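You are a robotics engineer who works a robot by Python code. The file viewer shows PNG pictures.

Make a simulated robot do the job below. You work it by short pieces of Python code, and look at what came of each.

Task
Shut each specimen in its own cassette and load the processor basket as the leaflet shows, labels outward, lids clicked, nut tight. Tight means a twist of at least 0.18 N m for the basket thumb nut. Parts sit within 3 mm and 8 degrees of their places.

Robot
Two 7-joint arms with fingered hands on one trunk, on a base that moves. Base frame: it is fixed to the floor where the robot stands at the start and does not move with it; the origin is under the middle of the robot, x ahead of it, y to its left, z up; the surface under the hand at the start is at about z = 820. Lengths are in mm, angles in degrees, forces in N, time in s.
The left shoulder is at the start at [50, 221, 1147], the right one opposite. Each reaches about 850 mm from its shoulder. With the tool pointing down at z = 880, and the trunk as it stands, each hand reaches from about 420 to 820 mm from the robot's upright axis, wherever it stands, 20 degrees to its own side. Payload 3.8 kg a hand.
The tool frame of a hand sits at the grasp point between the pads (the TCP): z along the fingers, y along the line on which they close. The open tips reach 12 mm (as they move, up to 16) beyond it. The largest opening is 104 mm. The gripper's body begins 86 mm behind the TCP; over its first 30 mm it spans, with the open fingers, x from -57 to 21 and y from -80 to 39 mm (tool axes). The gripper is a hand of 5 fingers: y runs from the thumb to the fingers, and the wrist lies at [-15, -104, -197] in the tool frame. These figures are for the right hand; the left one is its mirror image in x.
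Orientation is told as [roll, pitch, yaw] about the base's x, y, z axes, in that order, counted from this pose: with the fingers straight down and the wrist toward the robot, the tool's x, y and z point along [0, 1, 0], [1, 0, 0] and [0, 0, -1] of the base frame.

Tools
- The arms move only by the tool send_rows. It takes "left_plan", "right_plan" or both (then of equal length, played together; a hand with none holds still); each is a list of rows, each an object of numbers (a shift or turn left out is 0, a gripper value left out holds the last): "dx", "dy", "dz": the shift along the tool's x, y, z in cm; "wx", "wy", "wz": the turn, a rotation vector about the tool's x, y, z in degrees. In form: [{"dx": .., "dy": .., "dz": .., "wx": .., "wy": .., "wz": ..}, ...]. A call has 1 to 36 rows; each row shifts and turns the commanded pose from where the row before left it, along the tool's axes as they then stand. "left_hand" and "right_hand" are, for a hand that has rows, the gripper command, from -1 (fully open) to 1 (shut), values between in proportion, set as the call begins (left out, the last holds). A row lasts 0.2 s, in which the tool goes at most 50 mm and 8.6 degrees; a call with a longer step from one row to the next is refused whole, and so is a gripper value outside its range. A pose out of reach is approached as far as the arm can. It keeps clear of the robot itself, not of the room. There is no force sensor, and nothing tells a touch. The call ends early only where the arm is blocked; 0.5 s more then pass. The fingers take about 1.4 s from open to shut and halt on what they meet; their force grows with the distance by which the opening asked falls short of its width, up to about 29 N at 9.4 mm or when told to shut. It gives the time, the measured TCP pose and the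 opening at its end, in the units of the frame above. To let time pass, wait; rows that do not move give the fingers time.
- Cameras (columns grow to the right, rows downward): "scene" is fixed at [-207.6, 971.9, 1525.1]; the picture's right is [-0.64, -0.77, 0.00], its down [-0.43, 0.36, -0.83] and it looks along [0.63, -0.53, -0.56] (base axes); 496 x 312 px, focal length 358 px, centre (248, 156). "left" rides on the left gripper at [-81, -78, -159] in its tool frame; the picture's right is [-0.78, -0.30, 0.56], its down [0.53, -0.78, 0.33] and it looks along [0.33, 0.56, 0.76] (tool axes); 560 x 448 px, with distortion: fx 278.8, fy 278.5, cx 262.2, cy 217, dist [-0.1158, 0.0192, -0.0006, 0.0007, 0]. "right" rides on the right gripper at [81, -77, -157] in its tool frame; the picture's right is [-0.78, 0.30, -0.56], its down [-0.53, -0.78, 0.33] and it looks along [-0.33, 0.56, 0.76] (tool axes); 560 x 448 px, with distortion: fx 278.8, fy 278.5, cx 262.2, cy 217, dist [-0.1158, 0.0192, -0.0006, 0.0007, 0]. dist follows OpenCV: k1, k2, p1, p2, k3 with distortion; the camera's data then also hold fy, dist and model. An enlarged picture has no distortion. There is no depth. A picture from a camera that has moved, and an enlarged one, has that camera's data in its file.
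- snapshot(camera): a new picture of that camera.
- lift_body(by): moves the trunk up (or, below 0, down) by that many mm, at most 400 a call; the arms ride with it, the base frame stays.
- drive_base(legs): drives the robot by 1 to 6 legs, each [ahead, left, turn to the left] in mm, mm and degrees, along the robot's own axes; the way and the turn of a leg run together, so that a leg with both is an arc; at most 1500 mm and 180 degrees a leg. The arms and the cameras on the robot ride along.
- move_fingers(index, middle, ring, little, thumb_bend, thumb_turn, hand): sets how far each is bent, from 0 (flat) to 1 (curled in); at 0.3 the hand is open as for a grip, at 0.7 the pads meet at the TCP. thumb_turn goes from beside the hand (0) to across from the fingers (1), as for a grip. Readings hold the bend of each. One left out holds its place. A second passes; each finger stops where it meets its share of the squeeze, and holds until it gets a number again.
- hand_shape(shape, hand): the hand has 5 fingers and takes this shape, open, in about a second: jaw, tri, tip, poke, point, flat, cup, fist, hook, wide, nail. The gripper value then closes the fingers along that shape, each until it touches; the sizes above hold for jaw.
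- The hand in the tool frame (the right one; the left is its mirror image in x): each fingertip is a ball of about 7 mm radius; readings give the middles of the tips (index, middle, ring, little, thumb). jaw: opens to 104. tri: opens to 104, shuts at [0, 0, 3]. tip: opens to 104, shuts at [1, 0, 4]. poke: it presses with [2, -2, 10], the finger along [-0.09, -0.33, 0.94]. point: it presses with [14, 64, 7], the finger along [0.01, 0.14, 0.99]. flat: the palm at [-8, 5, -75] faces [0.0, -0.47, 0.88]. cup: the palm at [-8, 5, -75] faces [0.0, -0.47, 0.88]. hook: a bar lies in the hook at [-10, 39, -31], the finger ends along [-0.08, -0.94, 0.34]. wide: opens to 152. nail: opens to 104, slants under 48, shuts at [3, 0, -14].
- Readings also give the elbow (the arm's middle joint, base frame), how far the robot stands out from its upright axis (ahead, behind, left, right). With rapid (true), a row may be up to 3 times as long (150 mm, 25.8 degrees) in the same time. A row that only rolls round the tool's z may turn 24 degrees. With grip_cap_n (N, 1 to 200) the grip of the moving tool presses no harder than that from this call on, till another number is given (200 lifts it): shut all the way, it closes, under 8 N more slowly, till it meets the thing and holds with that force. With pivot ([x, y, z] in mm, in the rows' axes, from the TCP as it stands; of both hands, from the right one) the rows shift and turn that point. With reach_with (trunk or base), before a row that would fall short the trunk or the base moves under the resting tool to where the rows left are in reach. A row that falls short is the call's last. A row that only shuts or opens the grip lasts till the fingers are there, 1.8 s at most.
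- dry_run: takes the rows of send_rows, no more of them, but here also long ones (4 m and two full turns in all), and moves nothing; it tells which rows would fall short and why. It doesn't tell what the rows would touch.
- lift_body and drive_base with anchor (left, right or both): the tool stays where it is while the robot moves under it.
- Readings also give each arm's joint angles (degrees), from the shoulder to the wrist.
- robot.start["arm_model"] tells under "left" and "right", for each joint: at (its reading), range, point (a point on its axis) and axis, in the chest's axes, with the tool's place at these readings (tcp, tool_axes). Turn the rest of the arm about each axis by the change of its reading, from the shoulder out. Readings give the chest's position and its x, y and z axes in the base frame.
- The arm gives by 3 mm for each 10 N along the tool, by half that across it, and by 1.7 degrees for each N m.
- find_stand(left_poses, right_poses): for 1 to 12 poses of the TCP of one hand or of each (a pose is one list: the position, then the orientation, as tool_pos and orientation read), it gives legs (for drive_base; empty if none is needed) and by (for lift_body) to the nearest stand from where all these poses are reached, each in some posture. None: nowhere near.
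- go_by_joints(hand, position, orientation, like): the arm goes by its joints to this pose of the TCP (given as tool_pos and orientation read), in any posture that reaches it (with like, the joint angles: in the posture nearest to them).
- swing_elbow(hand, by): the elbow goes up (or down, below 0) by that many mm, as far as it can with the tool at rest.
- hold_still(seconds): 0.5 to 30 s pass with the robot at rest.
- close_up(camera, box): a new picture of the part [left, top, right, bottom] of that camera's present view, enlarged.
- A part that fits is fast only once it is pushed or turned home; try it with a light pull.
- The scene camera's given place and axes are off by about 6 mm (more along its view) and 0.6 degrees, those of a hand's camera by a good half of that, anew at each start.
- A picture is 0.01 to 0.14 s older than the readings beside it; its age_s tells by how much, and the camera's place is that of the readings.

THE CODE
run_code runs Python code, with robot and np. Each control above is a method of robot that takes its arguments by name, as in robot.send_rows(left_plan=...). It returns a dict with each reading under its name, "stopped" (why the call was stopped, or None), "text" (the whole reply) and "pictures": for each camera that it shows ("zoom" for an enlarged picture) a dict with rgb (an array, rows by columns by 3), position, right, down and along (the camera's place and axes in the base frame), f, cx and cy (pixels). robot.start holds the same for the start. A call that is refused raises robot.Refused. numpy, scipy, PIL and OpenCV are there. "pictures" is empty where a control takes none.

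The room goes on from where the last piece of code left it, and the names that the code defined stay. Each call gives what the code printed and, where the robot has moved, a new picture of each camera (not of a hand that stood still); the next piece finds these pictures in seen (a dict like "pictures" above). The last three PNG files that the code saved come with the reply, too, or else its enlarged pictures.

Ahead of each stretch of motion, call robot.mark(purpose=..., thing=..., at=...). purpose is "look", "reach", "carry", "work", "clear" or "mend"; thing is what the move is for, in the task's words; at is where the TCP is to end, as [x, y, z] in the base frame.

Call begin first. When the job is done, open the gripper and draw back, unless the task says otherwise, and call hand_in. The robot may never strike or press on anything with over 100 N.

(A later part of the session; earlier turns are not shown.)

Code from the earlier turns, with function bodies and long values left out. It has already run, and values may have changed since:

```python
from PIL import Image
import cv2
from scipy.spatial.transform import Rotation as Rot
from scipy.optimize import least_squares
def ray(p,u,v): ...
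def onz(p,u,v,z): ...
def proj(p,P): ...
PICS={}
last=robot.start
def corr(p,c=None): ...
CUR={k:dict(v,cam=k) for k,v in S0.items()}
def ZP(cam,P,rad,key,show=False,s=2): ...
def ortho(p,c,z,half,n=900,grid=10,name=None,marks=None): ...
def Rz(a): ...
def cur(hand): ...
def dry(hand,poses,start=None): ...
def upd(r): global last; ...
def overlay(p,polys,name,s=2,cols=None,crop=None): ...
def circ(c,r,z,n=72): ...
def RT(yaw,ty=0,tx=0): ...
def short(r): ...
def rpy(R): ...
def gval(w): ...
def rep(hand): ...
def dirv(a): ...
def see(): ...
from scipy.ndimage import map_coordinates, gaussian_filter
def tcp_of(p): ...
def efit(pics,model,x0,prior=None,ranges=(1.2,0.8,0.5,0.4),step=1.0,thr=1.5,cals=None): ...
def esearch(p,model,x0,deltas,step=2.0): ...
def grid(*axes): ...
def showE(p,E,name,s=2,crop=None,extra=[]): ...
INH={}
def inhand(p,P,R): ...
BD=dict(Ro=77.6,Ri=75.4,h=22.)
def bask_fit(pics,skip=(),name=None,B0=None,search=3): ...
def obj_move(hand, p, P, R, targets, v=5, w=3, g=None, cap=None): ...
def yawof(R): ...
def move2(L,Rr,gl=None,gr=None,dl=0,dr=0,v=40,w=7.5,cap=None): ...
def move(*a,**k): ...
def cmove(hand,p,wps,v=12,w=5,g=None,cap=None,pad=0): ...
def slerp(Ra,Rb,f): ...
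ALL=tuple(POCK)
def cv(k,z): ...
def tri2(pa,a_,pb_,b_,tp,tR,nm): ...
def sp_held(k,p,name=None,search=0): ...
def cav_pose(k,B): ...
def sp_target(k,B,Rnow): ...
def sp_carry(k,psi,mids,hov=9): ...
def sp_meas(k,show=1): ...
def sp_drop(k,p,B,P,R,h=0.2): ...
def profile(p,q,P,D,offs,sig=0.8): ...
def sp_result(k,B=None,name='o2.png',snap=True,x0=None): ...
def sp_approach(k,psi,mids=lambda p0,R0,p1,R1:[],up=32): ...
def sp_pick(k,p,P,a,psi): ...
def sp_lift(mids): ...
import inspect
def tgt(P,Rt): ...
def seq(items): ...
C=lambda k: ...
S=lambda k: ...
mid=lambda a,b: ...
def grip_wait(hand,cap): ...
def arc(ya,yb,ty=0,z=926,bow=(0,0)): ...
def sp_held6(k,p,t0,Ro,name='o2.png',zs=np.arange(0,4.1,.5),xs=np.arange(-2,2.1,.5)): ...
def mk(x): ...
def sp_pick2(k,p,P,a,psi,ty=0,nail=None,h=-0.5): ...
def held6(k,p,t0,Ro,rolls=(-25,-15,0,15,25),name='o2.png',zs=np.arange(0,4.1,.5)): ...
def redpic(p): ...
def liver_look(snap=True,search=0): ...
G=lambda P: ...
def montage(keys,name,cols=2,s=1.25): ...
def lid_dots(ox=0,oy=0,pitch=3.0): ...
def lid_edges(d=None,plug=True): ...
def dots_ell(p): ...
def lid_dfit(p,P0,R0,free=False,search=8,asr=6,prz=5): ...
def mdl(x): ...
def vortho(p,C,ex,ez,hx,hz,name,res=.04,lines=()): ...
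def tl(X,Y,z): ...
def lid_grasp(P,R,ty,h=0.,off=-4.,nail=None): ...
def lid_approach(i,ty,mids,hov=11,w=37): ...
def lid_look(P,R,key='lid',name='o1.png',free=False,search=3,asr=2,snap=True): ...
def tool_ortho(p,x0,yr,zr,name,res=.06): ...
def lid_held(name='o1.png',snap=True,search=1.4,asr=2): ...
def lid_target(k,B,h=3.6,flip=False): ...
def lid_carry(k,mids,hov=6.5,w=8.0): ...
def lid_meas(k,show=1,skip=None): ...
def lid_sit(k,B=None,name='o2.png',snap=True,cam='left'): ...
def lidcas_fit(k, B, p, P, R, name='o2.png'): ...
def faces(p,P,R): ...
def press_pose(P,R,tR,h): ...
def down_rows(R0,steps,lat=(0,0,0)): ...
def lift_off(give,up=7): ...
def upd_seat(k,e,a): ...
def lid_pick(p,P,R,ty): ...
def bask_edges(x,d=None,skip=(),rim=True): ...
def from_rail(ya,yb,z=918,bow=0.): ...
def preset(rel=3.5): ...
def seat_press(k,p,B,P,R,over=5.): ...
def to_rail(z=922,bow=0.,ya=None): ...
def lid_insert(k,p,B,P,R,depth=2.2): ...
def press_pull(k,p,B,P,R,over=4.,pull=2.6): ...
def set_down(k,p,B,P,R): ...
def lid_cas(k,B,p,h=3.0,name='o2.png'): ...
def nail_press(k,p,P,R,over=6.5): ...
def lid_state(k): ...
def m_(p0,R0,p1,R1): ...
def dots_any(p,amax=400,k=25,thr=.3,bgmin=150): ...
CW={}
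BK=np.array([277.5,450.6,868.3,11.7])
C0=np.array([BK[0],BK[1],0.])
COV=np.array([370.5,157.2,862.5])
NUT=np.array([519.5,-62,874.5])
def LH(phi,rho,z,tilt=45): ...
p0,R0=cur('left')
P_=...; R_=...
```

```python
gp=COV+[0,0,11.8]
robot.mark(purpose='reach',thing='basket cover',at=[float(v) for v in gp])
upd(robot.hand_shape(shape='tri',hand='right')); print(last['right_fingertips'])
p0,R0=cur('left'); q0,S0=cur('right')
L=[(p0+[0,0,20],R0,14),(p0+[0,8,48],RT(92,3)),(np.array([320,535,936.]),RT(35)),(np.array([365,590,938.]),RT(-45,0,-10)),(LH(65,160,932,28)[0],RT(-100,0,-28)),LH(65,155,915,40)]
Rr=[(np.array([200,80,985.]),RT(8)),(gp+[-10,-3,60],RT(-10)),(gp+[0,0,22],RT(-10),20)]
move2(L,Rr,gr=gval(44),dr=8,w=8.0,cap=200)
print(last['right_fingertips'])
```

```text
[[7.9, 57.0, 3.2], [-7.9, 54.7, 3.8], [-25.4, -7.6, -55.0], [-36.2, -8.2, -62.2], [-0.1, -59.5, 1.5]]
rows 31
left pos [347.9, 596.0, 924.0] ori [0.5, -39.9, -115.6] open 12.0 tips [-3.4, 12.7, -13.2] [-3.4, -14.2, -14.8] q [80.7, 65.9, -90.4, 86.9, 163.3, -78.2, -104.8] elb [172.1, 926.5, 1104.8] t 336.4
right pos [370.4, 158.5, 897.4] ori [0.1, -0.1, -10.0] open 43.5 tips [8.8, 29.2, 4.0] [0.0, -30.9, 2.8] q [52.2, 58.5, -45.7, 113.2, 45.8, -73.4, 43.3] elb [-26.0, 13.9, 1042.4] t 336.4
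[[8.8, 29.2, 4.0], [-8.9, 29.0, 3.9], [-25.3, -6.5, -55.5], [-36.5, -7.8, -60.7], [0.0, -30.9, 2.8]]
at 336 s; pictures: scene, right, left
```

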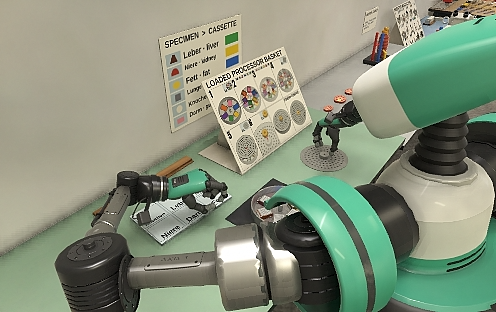

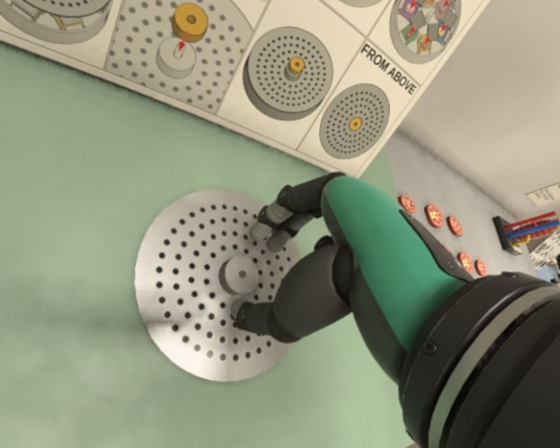

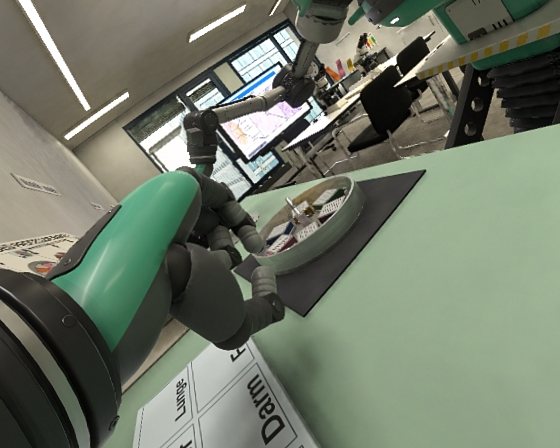

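```python
CD=np.array([(r*np.cos(2*np.pi*i/n),r*np.sin(2*np.pi*i/n),0.) for r,n in ((25.47,14),(37.47,22),(49.46,28),(61.44,36)) for i in range(n)])
def cov_fit(p,P0,R0,free=True,search=4,asr=3,k=25,name=None,prz=5,amax=500):
    from scipy.spatial import cKDTree
    q=corr(p); D=dots_any(p,k=k,amax=amax); P0=np.array(P0,float); M=CD
    Rf=lambda y:R0@Rz(y[3])@Rot.from_euler('xy',y[4:6],degrees=True).as_matrix(); pts=lambda y:M@Rf(y).T+y[:3]
    n=R0[:,2]; W=[]
    for u,v in D: o,d=ray(q,u,v); W.append(R0.T@(o+d*((P0-o)@n)/(d@n)-P0))
    W=np.array(W)[:,:2]; T=cKDTree(W); best=[]
    for a in np.arange(-asr,asr+.1,1):
        Ma=(M@Rz(a).T)[:,:2]; G=grid(np.arange(-search,search+.01,1.),np.arange(-search,search+.01,1.))
        dd=T.query((G[:,None]+Ma[None]).reshape(-1,2))[0].reshape(len(G),-1); sc=np.exp(-dd**2/4).sum(1); j=sc.argmax(); best.append((sc[j],G[j],a))
    _,g,a=max(best,key=lambda b:b[0]); y=np.array([*(P0+R0@np.array([*g,0])),a,0,0]); y0=y.copy(); pr=np.array([prz,prz,prz,5]+[8 if free else .02]*2)
    s=q['f']/((P0-q['position'])@q['along'])
    for tl in (3.,1.5,.6,.3):
        uv=proj(q,pts(y)); dd=np.linalg.norm(uv[:,None]-D[None],axis=2); j=dd.argmin(1); ok=dd.min(1)<max(tl*s*.7,.6)
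        if ok.sum()<8: return y[:3],Rf(y),(int(ok.sum()),9)
        r=least_squares(lambda y:np.concatenate([((proj(q,pts(y)[ok])-D[j[ok]])/0.1).ravel(),(y-y0)/pr]),y,loss='soft_l1'); y=r.x
    P,R=y[:3],Rf(y); tp,tR=tcp_of(p); inf=(int(ok.sum()),round(float(np.std(r.fun[:2*ok.sum()])*.1),2))
    print('cover',np.round(P,2).tolist(),np.round(Rot.from_matrix(R).as_euler('xyz',degrees=True),2).tolist(),inf,'in tool',np.round(tR.T@(P-tp),2).tolist())
    if name: overlay(p,[circ(P,R,78,0),circ(P,R,15,0),circ(P,R,15,12),circ(P,R,3.3,12)],name)
    return P,R,inf
def circ(P,R,r,z,n=72): a=np.linspace(0,2*np.pi,n+1); return P+np.stack([r*np.cos(a),r*np.sin(a),np.full_like(a,z)],1)@R.T
p=ZP('right',COV,62,'cov_pre'); P,R,inf=cov_fit(p,COV,Rz(13.1),name='o1.png')
pl=ZP('left',C0+[0,0,885],70,'Lside'); Bl=bask_fit([pl],skip=ALL,name='o2.png')
ps=ZP('left',C0+[0,0,902],18,'Lstud'); I3=np.eye(3)
overlay(ps,[circ(Bl[:3],I3,3,48.5),circ(Bl[:3],I3,3,22),circ(Bl[:3],I3,6,22)],'o3.png')
```

```text
Traceback (most recent call last):
  File "code48", line 5, in <lambda>
    if search: x=esearch(pics[0],lambda x:bask_edges(x,skip=skip),B0,grid(np.arange(-search,search+.1,1),np.arange(-search,search+.1,1),[0],[0]),step=3)
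                                          ~~~~~~~~~~^^^^^^^^^^^^^
  File "code164", line 3, in bask_edges
    E=_be(x,d,skip,rim); C=cas_edges(); top=[e for e in C if e[0][2]==DIM['H'] and e[1][2]==DIM['H']]
  File "code47", line 15, in bask_edges
    C=circ(c,r,c[2]+d['h'],90); E+=[(C[i],C[i+1],up) for i in range(90)]
  File "code192", line 22, in circ
    def circ(P,R,r,z,n=72): a=np.linspace(0,2*np.pi,n+1); return P+np.stack([r*np.cos(a),r*np.sin(a),np.full_like(a,z)],1)@R.T
                                                                                                                           ^^^
AttributeError: 'float' object has no attribute 'T'
at 336 s; pictures: 1111_zoom.png, 1112_zoom.png
```

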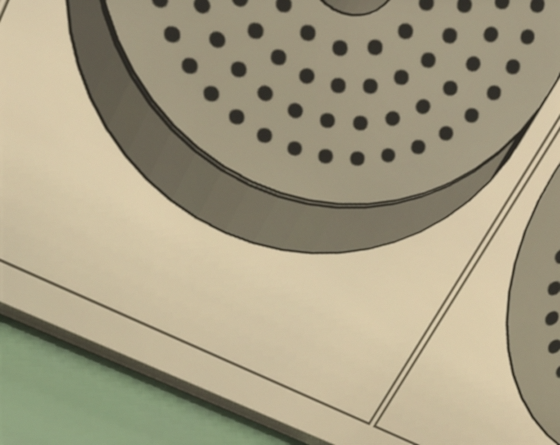

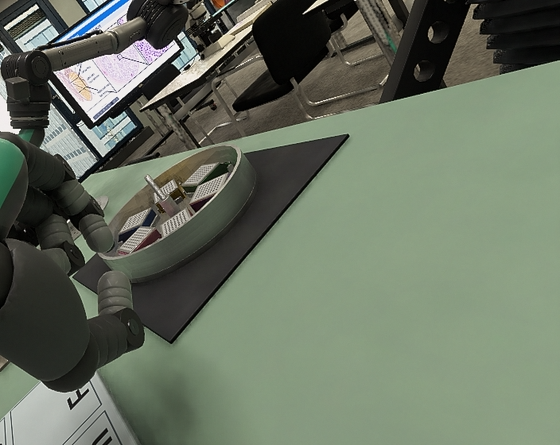

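```python
ring=circ
def circ(c,r,z,n=72):
    a=np.linspace(0,2*np.pi,n+1); return np.stack([c[0]+r*np.cos(a),c[1]+r*np.sin(a),np.full_like(a,z)],1)
exec(inspect.getsource(cov_fit).replace('circ(','ring('))
see()
p=ZP('right',COV,62,'cov_pre'); P,R,inf=cov_fit(p,COV,Rz(13.1),name='o1.png')
pl=ZP('left',C0+[0,0,885],62,'Lside'); Bl=bask_fit([pl],skip=ALL,name='o2.png')
ps=ZP('left',C0+[0,0,902],18,'Lstud'); I3=np.eye(3)
overlay(ps,[ring(Bl[:3],I3,3,48.5),ring(Bl[:3],I3,3,22),ring(Bl[:3],I3,6,22)],'o3.png')
```

```text
cover [369.38, 158.76, 862.34] [-0.23, 0.07, 13.01] (72, 0.11) in tool [0.21, 0.29, 34.1]
basket [277.19, 451.69, 870.46, 11.67] (1224, 0.4795751633986928)
at 336 s; pictures: o1.png, o2.png, o3.png
```

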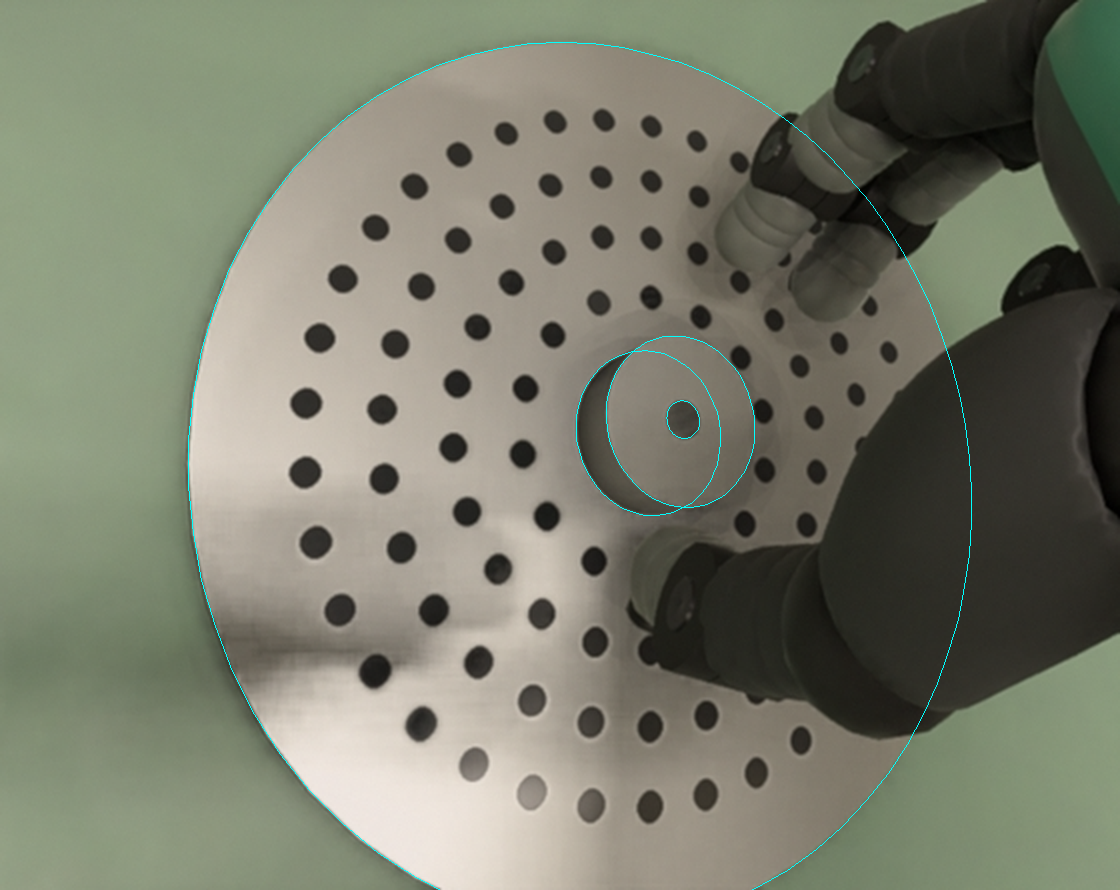

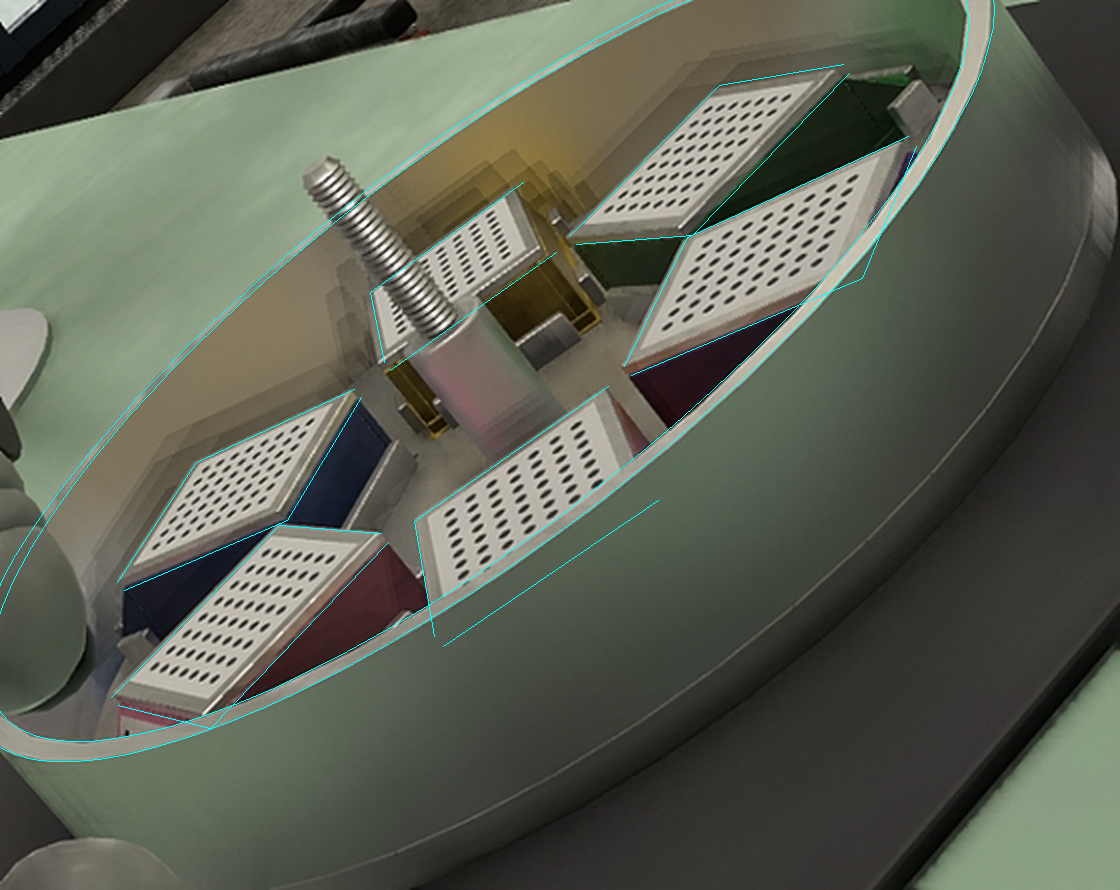

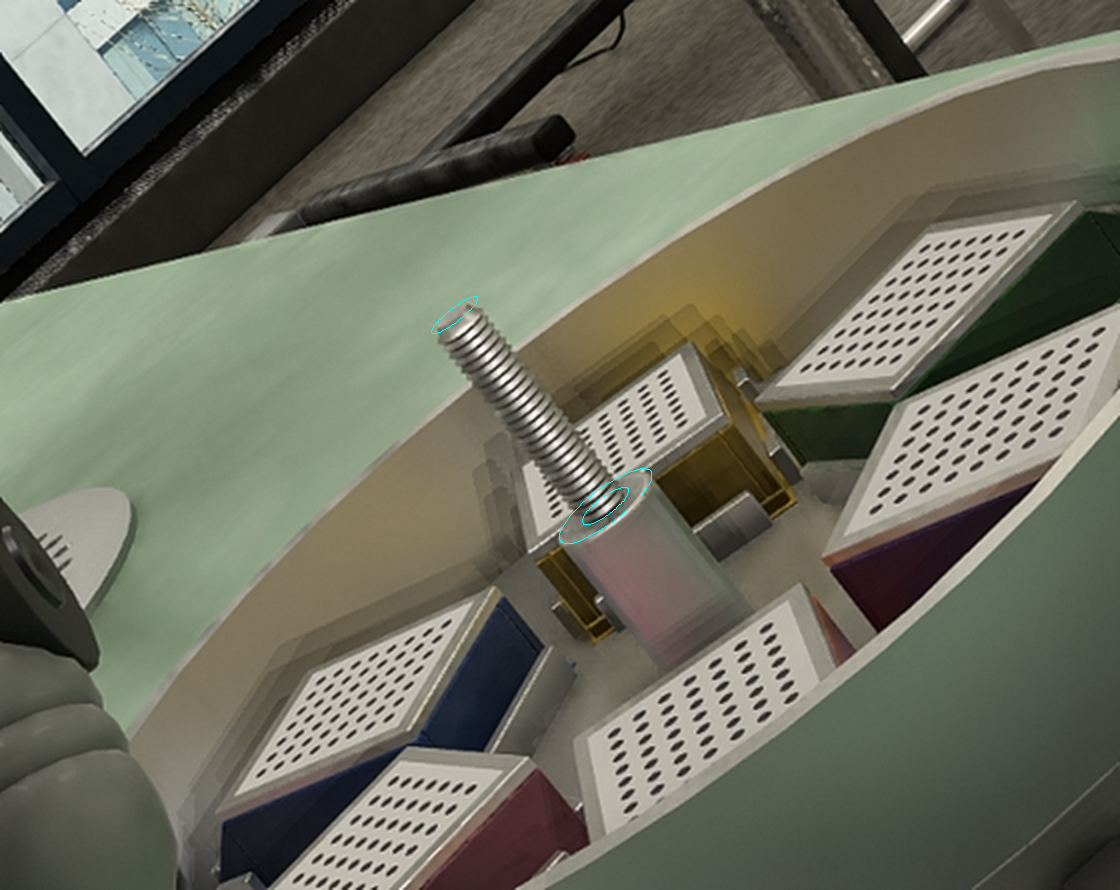

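```python
gR=RT(-10); gp=P+[0,0,12.3]
cmove('right',p,[(gp+[0,0,7],gR),(gp,gR,5)],v=12)
upd(robot.snapshot(camera='right')); p=ZP('right',P,55,'cov_pre'); P,R,inf=cov_fit(p,P,R,name='o1.png',search=3,asr=1,k=29,amax=700); print(last['right_fingertips'])
```

```text
rows 4
right pos [371.5, 157.6, 874.9] ori [0.1, 0.0, -10.0] open 43.5 tips [8.8, 29.2, 4.0] [0.0, -30.9, 2.8] q [50.2, 58.0, -46.6, 112.1, 43.7, -70.9, 43.7] elb [-27.8, 14.2, 1035.4] t 337.5
cover [370.67, 158.98, 861.51] [-0.14, 0.01, 13.06] (57, 0.13) in tool [0.66, -1.18, 12.54]
[[8.8, 29.2, 4.0], [-8.9, 29.0, 3.9], [-25.3, -6.5, -55.5], [-36.5, -7.8, -60.7], [0.0, -30.9, 2.8]]
at 337 s; pictures: scene, right, o1.png
```

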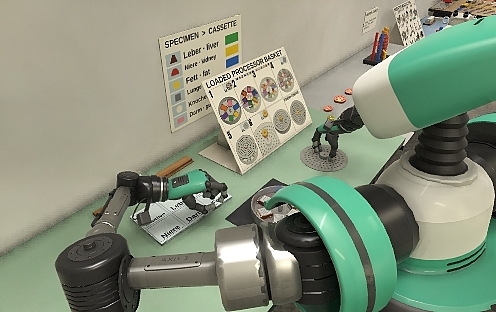

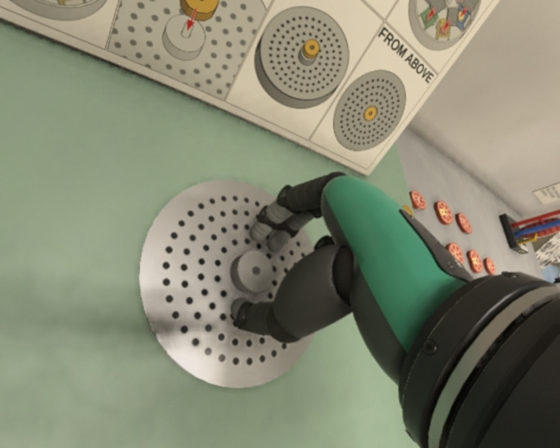

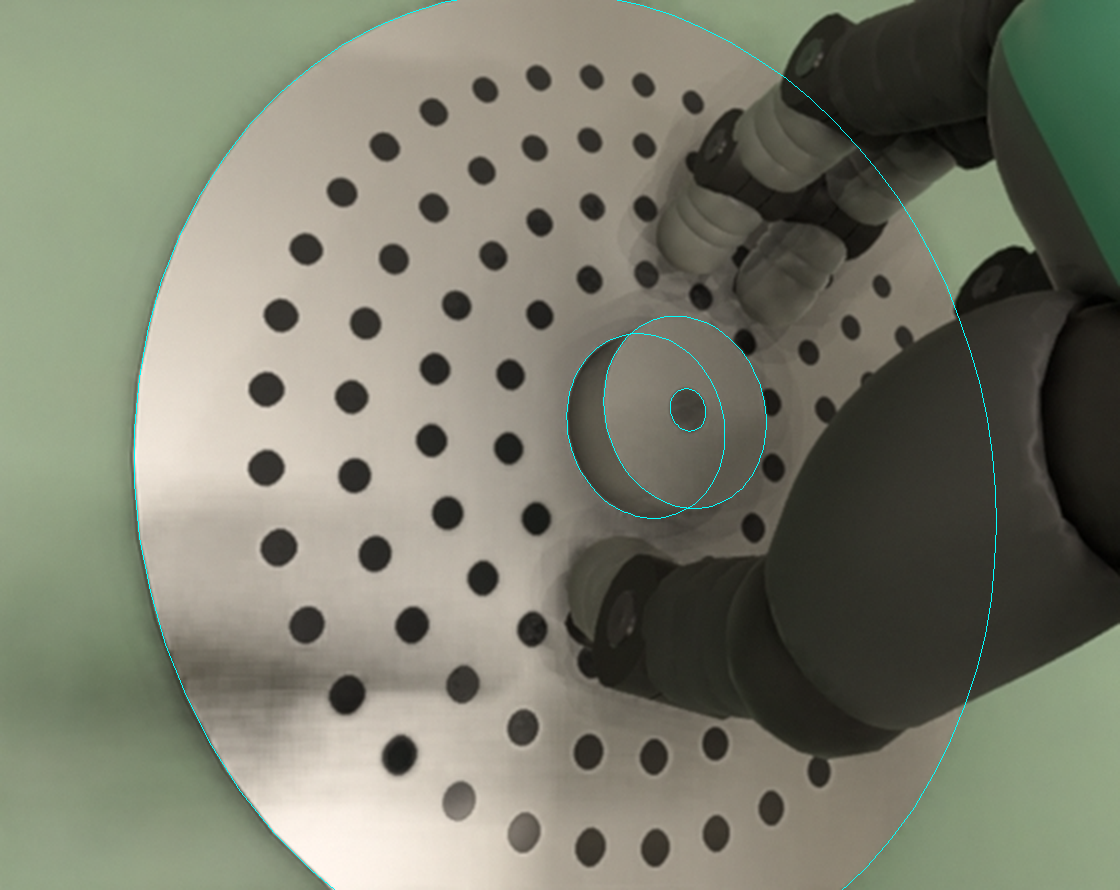

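```python
upd(robot.send_rows(right_plan=[dict(dx=0.)]*4,right_hand=1.0,grip_cap_n=18)); rep('right'); print(last['right_fingertips'])
upd(robot.snapshot(camera='right')); p=ZP('right',P,55,'cov_pre'); P,R,inf=cov_fit(p,P,R,search=3,asr=1,k=29,amax=700); INH['right']=inhand(p,P,R)
robot.mark(purpose='carry',thing='basket cover',at=[277.5,450.6,904.5])
tp,tR=tcp_of(p); cmove('right',p,[(tp+[0,2,20],tR)],v=10)
def cov_held(name='o1.png',snap=True):
    if snap: upd(robot.snapshot(camera='right'))
    tp,tR=tcp_of(CUR['right']); t,Ro=INH['right']; p=ZP('right',tp+tR@t,55,'cov_h'); P,R,inf=cov_fit(p,tp+tR@t,tR@Ro,search=3,asr=2,k=29,amax=700,name=name); INH['right']=inhand(p,P,R); return p,P,R
p,P,R=cov_held(); print(last['right_fingertips'])
```

```text
right pos [371.5, 157.7, 874.6] ori [0.1, 0.0, -10.0] open 20.6 tips [7.5, 17.9, 4.1] [-0.2, -19.0, 3.3] q [50.2, 58.1, -46.6, 112.2, 43.7, -70.9, 43.8] elb [-27.8, 14.2, 1035.4] t 339.5
[[7.5, 17.9, 4.1], [-9.9, 16.1, 2.9], [-25.3, -6.9, -62.9], [-36.5, -7.1, -69.3], [-0.2, -19.0, 3.3]]
cover [371.54, 158.65, 861.61] [-0.15, 0.01, 12.69] (59, 0.13) in tool [0.5, -0.26, 12.18]
rows 4
right pos [370.3, 159.2, 894.5] ori [0.1, 0.0, -10.0] open 20.6 tips [7.5, 17.9, 4.1] [-0.2, -19.0, 3.3] q [51.8, 58.1, -45.5, 113.3, 45.4, -73.4, 43.4] elb [-25.2, 12.1, 1038.7] t 341.3
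cover [369.13, 159.3, 881.0] [-0.34, 0.62, 13.53] (58, 0.13) in tool [0.33, -0.34, 12.25]
[[7.5, 17.9, 4.1], [-9.9, 16.1, 2.9], [-25.3, -5.7, -65.6], [-36.9, -6.3, -69.8], [-0.2, -19.0, 3.3]]
at 341 s; pictures: scene, right, o1.png
```

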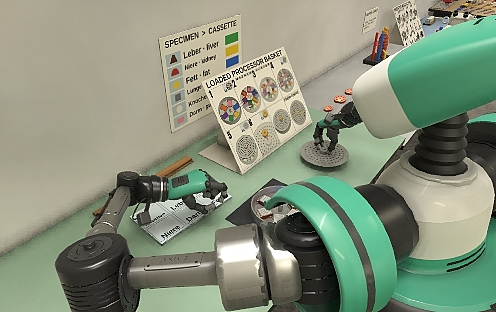

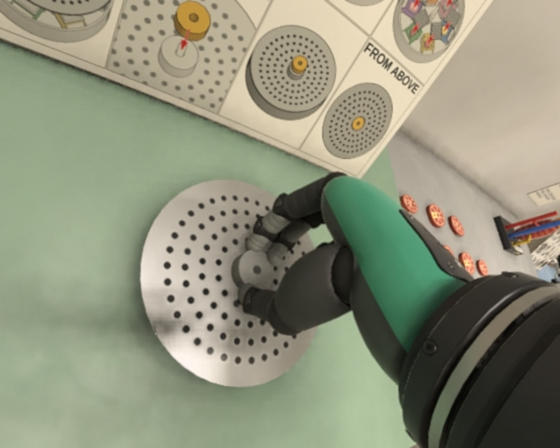

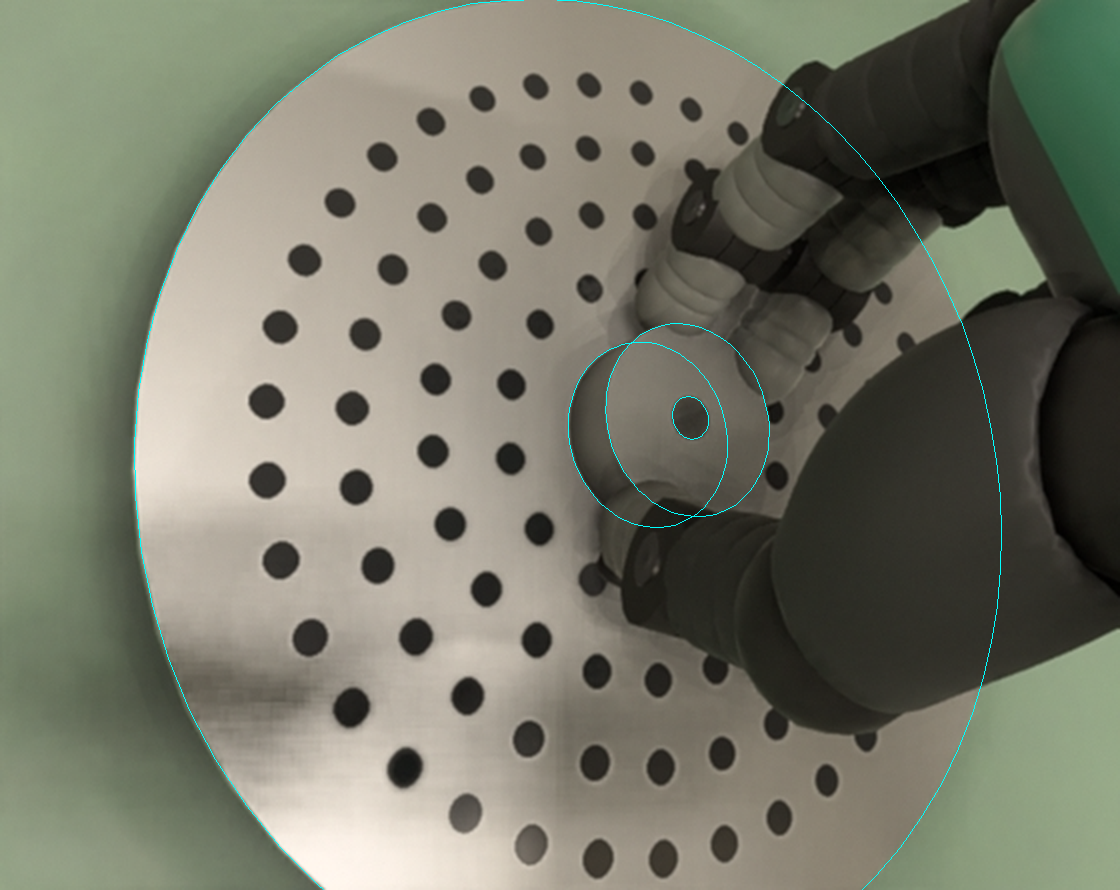

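```python
t,Ro=INH['right']; Rt=Rz(101.7); tR2=Rt@Ro.T; Pt=np.array([BK[0],BK[1],BK[2]+48+2+10]); tp2=Pt-tR2@t; p0,R0=cur('right'); print(rpy(tR2))
q1=p0+(tp2-p0)*.2; q1[2]=935; q2=p0+(tp2-p0)*.62; q2[2]=952; q3=p0+(tp2-p0)*.95; q3[2]=951
move('right',[(q1,slerp(R0,tR2,.2)),(q2,slerp(R0,tR2,.68)),(q3,slerp(R0,tR2,.98)),(tp2,tR2,10)],v=32,w=7)
see(); p,P,R=cov_held(snap=False)
pl=ZP('left',C0+[0,0,905],62,'Lside'); Image.fromarray(pl['rgb']).resize((1120,896),Image.LANCZOS).save('o2.png')
```

```text
[ 0.6 -0.6 78.1]
rows 16 err [0.41, 0.38, -1.45] [-0.37, 0.01, 0.14]
right pos [278.4, 451.1, 939.1] ori [0.5, -0.2, 78.2] open 19.9 tips [9.2, 16.7, 4.8] [-0.8, -18.6, 3.0] q [64.2, 31.0, -55.7, 114.5, 80.8, -78.9, -18.2] elb [90.4, 97.9, 1013.4] t 344.9
cover [277.33, 450.65, 928.65] [-0.73, 0.68, 103.9] (58, 0.11) in tool [-0.06, -0.64, 12.43]
at 345 s; pictures: scene, right, o1.png, o2.png
```

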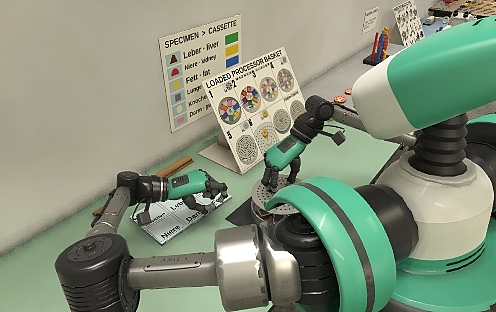

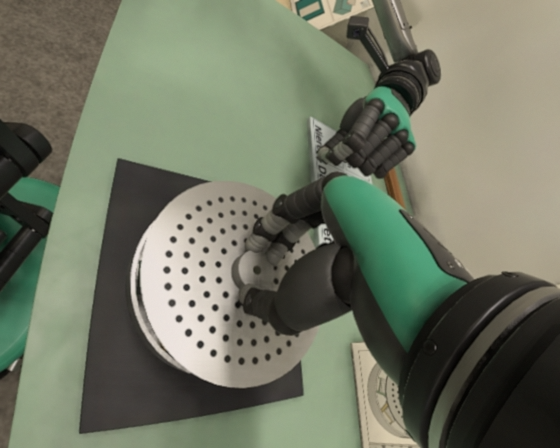

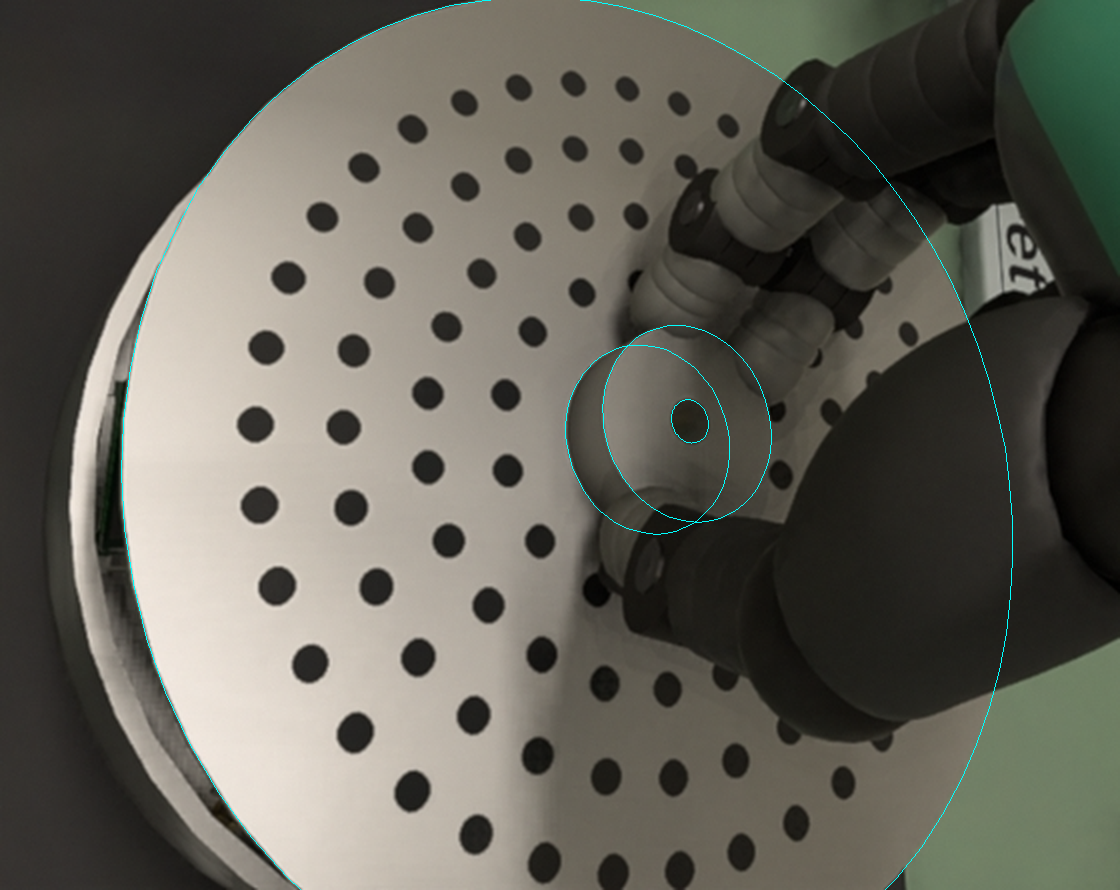

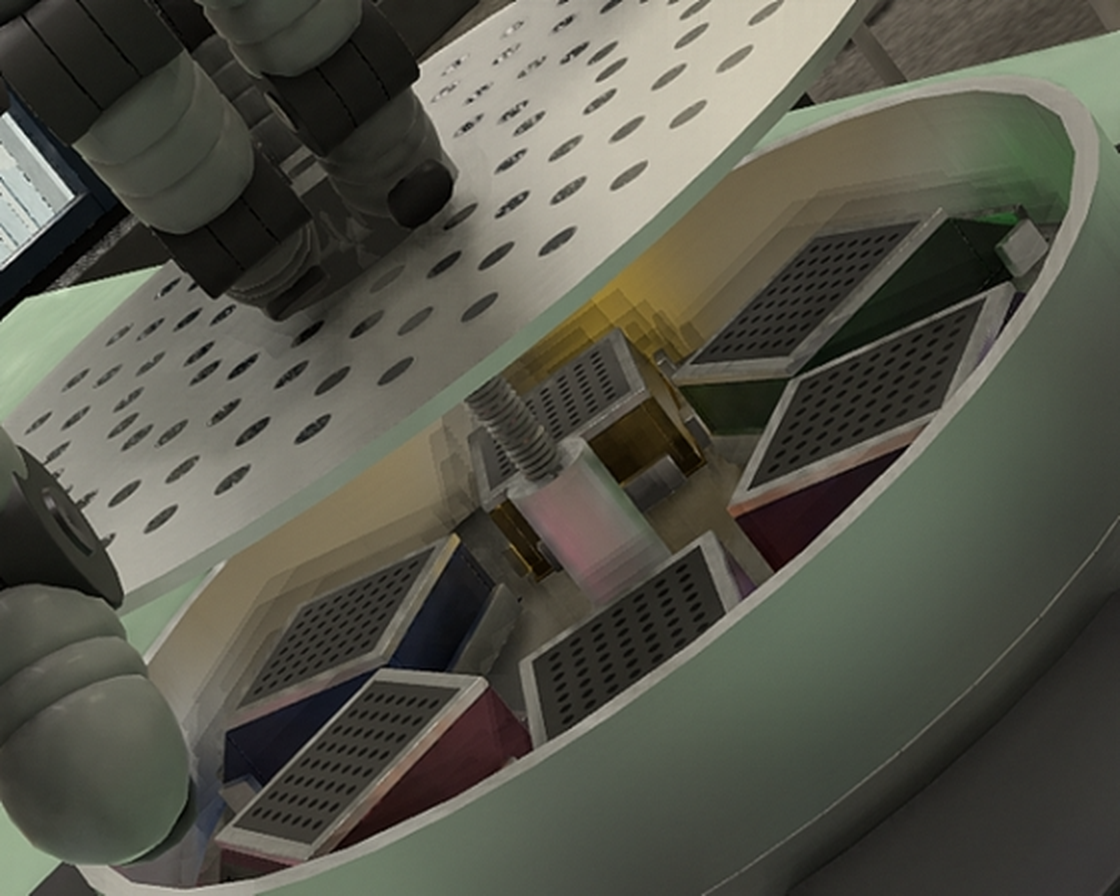

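```python
def arc_edges(c,r,z,a0,a1,step=4):
    an=np.arange(a0,a1+.1,step); Pp=[np.array([c[0],c[1],z])+r*dirv(a) for a in an]; return [(Pp[i],Pp[i+1],np.array([[0,0,1.]])) for i in range(len(an)-1)]
def rim_right(P,name='o1.png',span=52):
    cam=corr(CUR['right'])['position']; az=np.degrees(np.arctan2(cam[1]-BK[1],cam[0]-BK[0]))
    pz=ZP('right',C0+[0,0,890]+62*dirv(az),48,'rimR')
    m=lambda x:arc_edges(x,BD['Ro'],x[2]+BD['h'],az-span,az+span)+arc_edges(x,BD['Ri'],x[2]+BD['h'],az-span+14,az+span-14)
    x=esearch(pz,m,BK[:3],grid(np.arange(-3,3.1,.5),np.arange(-3,3.1,.5),[0]),step=3)
    x,i=efit([pz],m,x,prior=[3,3,.5],ranges=(1.,.6,.4),step=1.); showE(pz,m(x),name); print('rim (right cam)',np.round(x,2),i,'az',round(az)); return x,az
xr,az=rim_right(P); print('cover - basket',np.round(P-xr,2),'radial',round((P-xr)@dirv(az),2))
def left_rel(Pc,Rc,name='o2.png'):
    pl=ZP('left',C0+[0,0,(Pc[2]+890)/2],72,'Lside'); cam=corr(pl)['position']; az=np.degrees(np.arctan2(cam[1]-BK[1],cam[0]-BK[0]))
    mb=lambda x:arc_edges(x,BD['Ro'],x[2]+BD['h'],az-48,az+88)+arc_edges(x,BD['Ri'],x[2]+BD['h'],az-48,az+88)
    xb,i=efit([pl],mb,Bl[:3],prior=[2,2,2],ranges=(1.2,.8,.5,.4),step=1.); print('rim (left cam)',np.round(xb,2),i)
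    def mc(x):
        out=[]
        for z in (0,-2.):
            C=[x+Rc@(78*dirv(a-yawof(Rc))+[0,0,z]) for a in np.arange(az-32,az+(120 if z==0 else 70),4)]; out+=[(C[i],C[i+1],np.array([[0,0,1.]])) for i in range(len(C)-1)]
        return out
    x0=Pc+(xb-xr); xc,i=efit([pl],mc,x0,prior=[2,2,2],ranges=(1.2,.8,.5,.4),step=1.); print('cover edge (left cam)',np.round(xc,2),i)
    overlay(pl,[[e[0],e[1]] for e in mb(xb)+mc(xc)]+[ring(xc+Rc@d,Rc,2.1,0,12) for d in CD],name)
    print('cover - basket',np.round(xc-xb,2),'lateral',round((xc-xb)@dirv(az+90),2),'az',round(az)); return xc-xb,az
dl,azl=left_rel(P,R)
```

```text
rim (right cam) [276.6 452.1 869.4] (225, 0.7822222222222223) az -147
cover - basket [ 0.7 -1.5 59.2] radial 0.17
rim (left cam) [269.9 435.7 863.2] (336, 0.5029761904761905)
cover edge (left cam) [262.  412.2 916.1] (203, 0.4433497536945813)
cover - basket [ -7.9 -23.5  53. ] lateral 3.14 az 79
at 345 s; pictures: o1.png, o2.png
```

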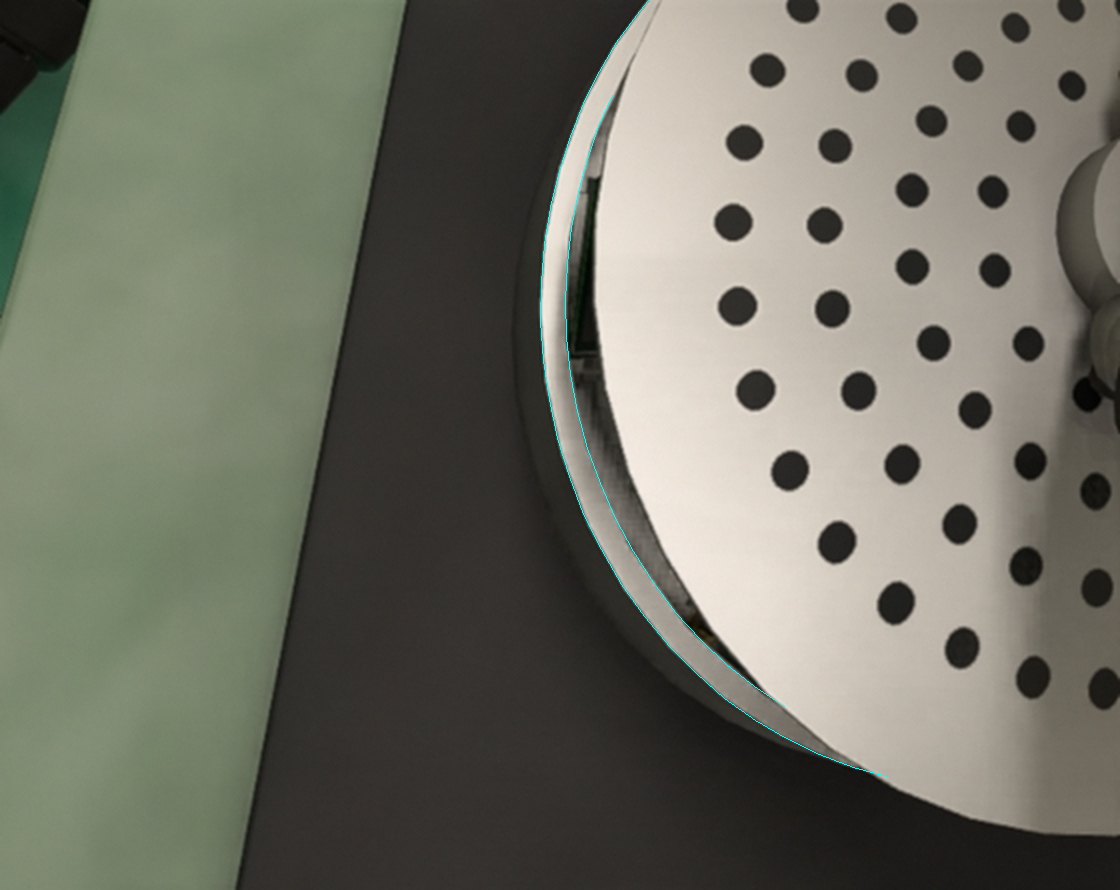

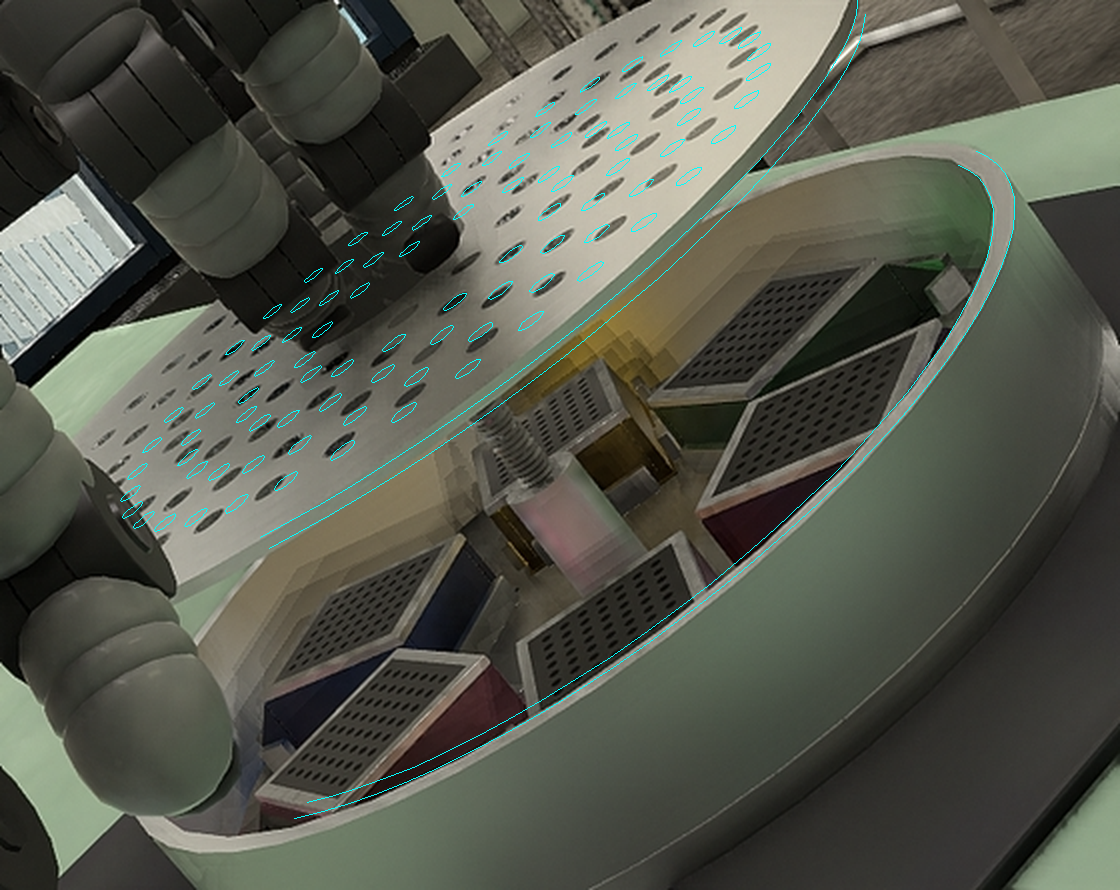

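```python
def left_rel(Pc,Rc,xr,name='o2.png'):
    pl=ZP('left',C0+[0,0,(Pc[2]+890)/2],72,'Lside'); q=corr(pl); cam=q['position']; az=np.degrees(np.arctan2(cam[1]-BK[1],cam[0]-BK[0])); u=dirv(az+90); ez=np.array([0,0,1.])
    mb=lambda x:(lambda c:arc_edges(c,BD['Ro'],c[2]+BD['h'],az-48,az+88)+arc_edges(c,BD['Ri'],c[2]+BD['h'],az-48,az+88))(BK[:3]+x[0]*u+x[1]*ez)
    x=esearch(pl,mb,np.zeros(2),grid(np.arange(-4,4.1,.4),np.arange(-4,4.1,.3)),step=3)
    x,i=efit([pl],mb,x,ranges=(.6,.4,.3),step=1.); xb=BK[:3]+x[0]*u+x[1]*ez; Eb=mb(x); print('rim (left cam)',np.round(xb,2),i)
    g=gaussian_filter(pl['rgb'].astype(np.float32).sum(2),1.); bg=cv2.morphologyEx(g,cv2.MORPH_CLOSE,np.ones((9,9),np.uint8)); d=gaussian_filter((bg-g)/(bg+1),1.2)
    from scipy.ndimage import map_coordinates
    W=CD@Rc.T; W=W[(W@dirv(az)>12)&(W@u>-45)]; c0=Pc+(xb-xr); best=(-1,)
    for a in np.arange(-3,3.01,.1):
        for b in np.arange(-3,3.01,.1):
            uv=proj(q,W+c0+a*u+b*ez); s=map_coordinates(d,[uv[:,1]-.5,uv[:,0]-.5],order=1).mean()
            if s>best[0]: best=(s,a,b)
    xc=c0+best[1]*u+best[2]*ez
    overlay(pl,[[e[0],e[1]] for e in Eb]+[ring(xc+Rc@dd,Rc,2.1,0,12) for dd in CD]+[ring(xc,Rc,78,0),ring(xb,I3,6,22)],name)
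    print('cover - basket',np.round(xc-xb,2),'lateral',round((xc-xb)@u,2),'az',round(az),'score',np.round(best,2)); return xc-xb,az
dl,azl=left_rel(P,R,xr)
```

```text
rim (left cam) [276.6 450.8 869.1] (340, 0.8176470588235294)
cover - basket [ 0.1 -1.4 59.1] lateral -0.41 az 79 score [ 0.4  0.6 -0.1]
at 345 s; pictures: o2.png
```

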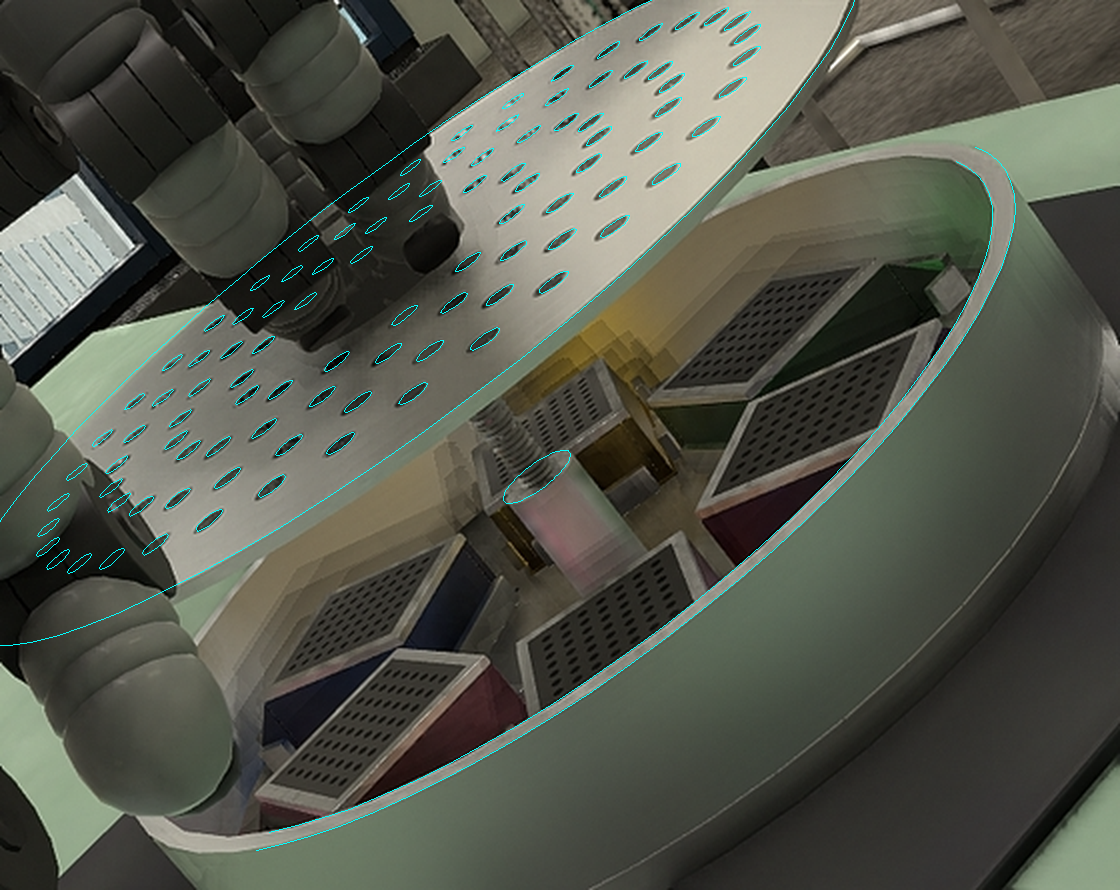

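```python
def cov_meas(show=True):
    see(); p,P,R=cov_held(name=None,snap=False); xr,az=rim_right(P,span=46); dl,azl=left_rel(P,R,xr); d=P-xr
    A=np.array([dirv(az)[:2]/.2,dirv(az+90)[:2]/.7,dirv(azl+90)[:2]/.25]); b=np.array([d@dirv(az)/.2,d@dirv(az+90)/.7,dl@dirv(azl+90)/.25])
    e=np.linalg.lstsq(A,b,rcond=None)[0]; e=np.array([*e,dl[2]]); print('right-only',np.round(d,2),'OFFSET',np.round(e,2)); return p,P,R,e
obj_move('right',p,P,R,[(P+[-0.4,1.0,-7],Rz(101.7))],v=3.5)
p,P,R,e=cov_meas()
```

```text
rows 4
right pos [279.0, 451.2, 934.1] ori [1.8, -0.8, 76.0] open 19.9 tips [9.2, 16.7, 4.8] [-0.8, -18.6, 3.0] q [63.0, 31.4, -55.9, 114.6, 79.9, -77.7, -16.5] elb [84.4, 101.0, 1009.3] t 346.0
cover [277.25, 451.63, 921.37] [0.09, -0.31, 101.69] (56, 0.11) in tool [-0.08, -0.61, 12.45]
rim (right cam) [276.8 451.8 869.2] (198, 0.8080808080808081) az -148
rim (left cam) [276.5 450.8 869. ] (340, 0.8441176470588235)
cover - basket [ 0.1 -0.1 52.2] lateral -0.13 az 79 score [0.4 0.3 0. ]
right-only [ 0.4 -0.1 52.2] OFFSET [ 0.2  0.1 52.2]
at 346 s; pictures: scene, right, o1.png, o2.png
```

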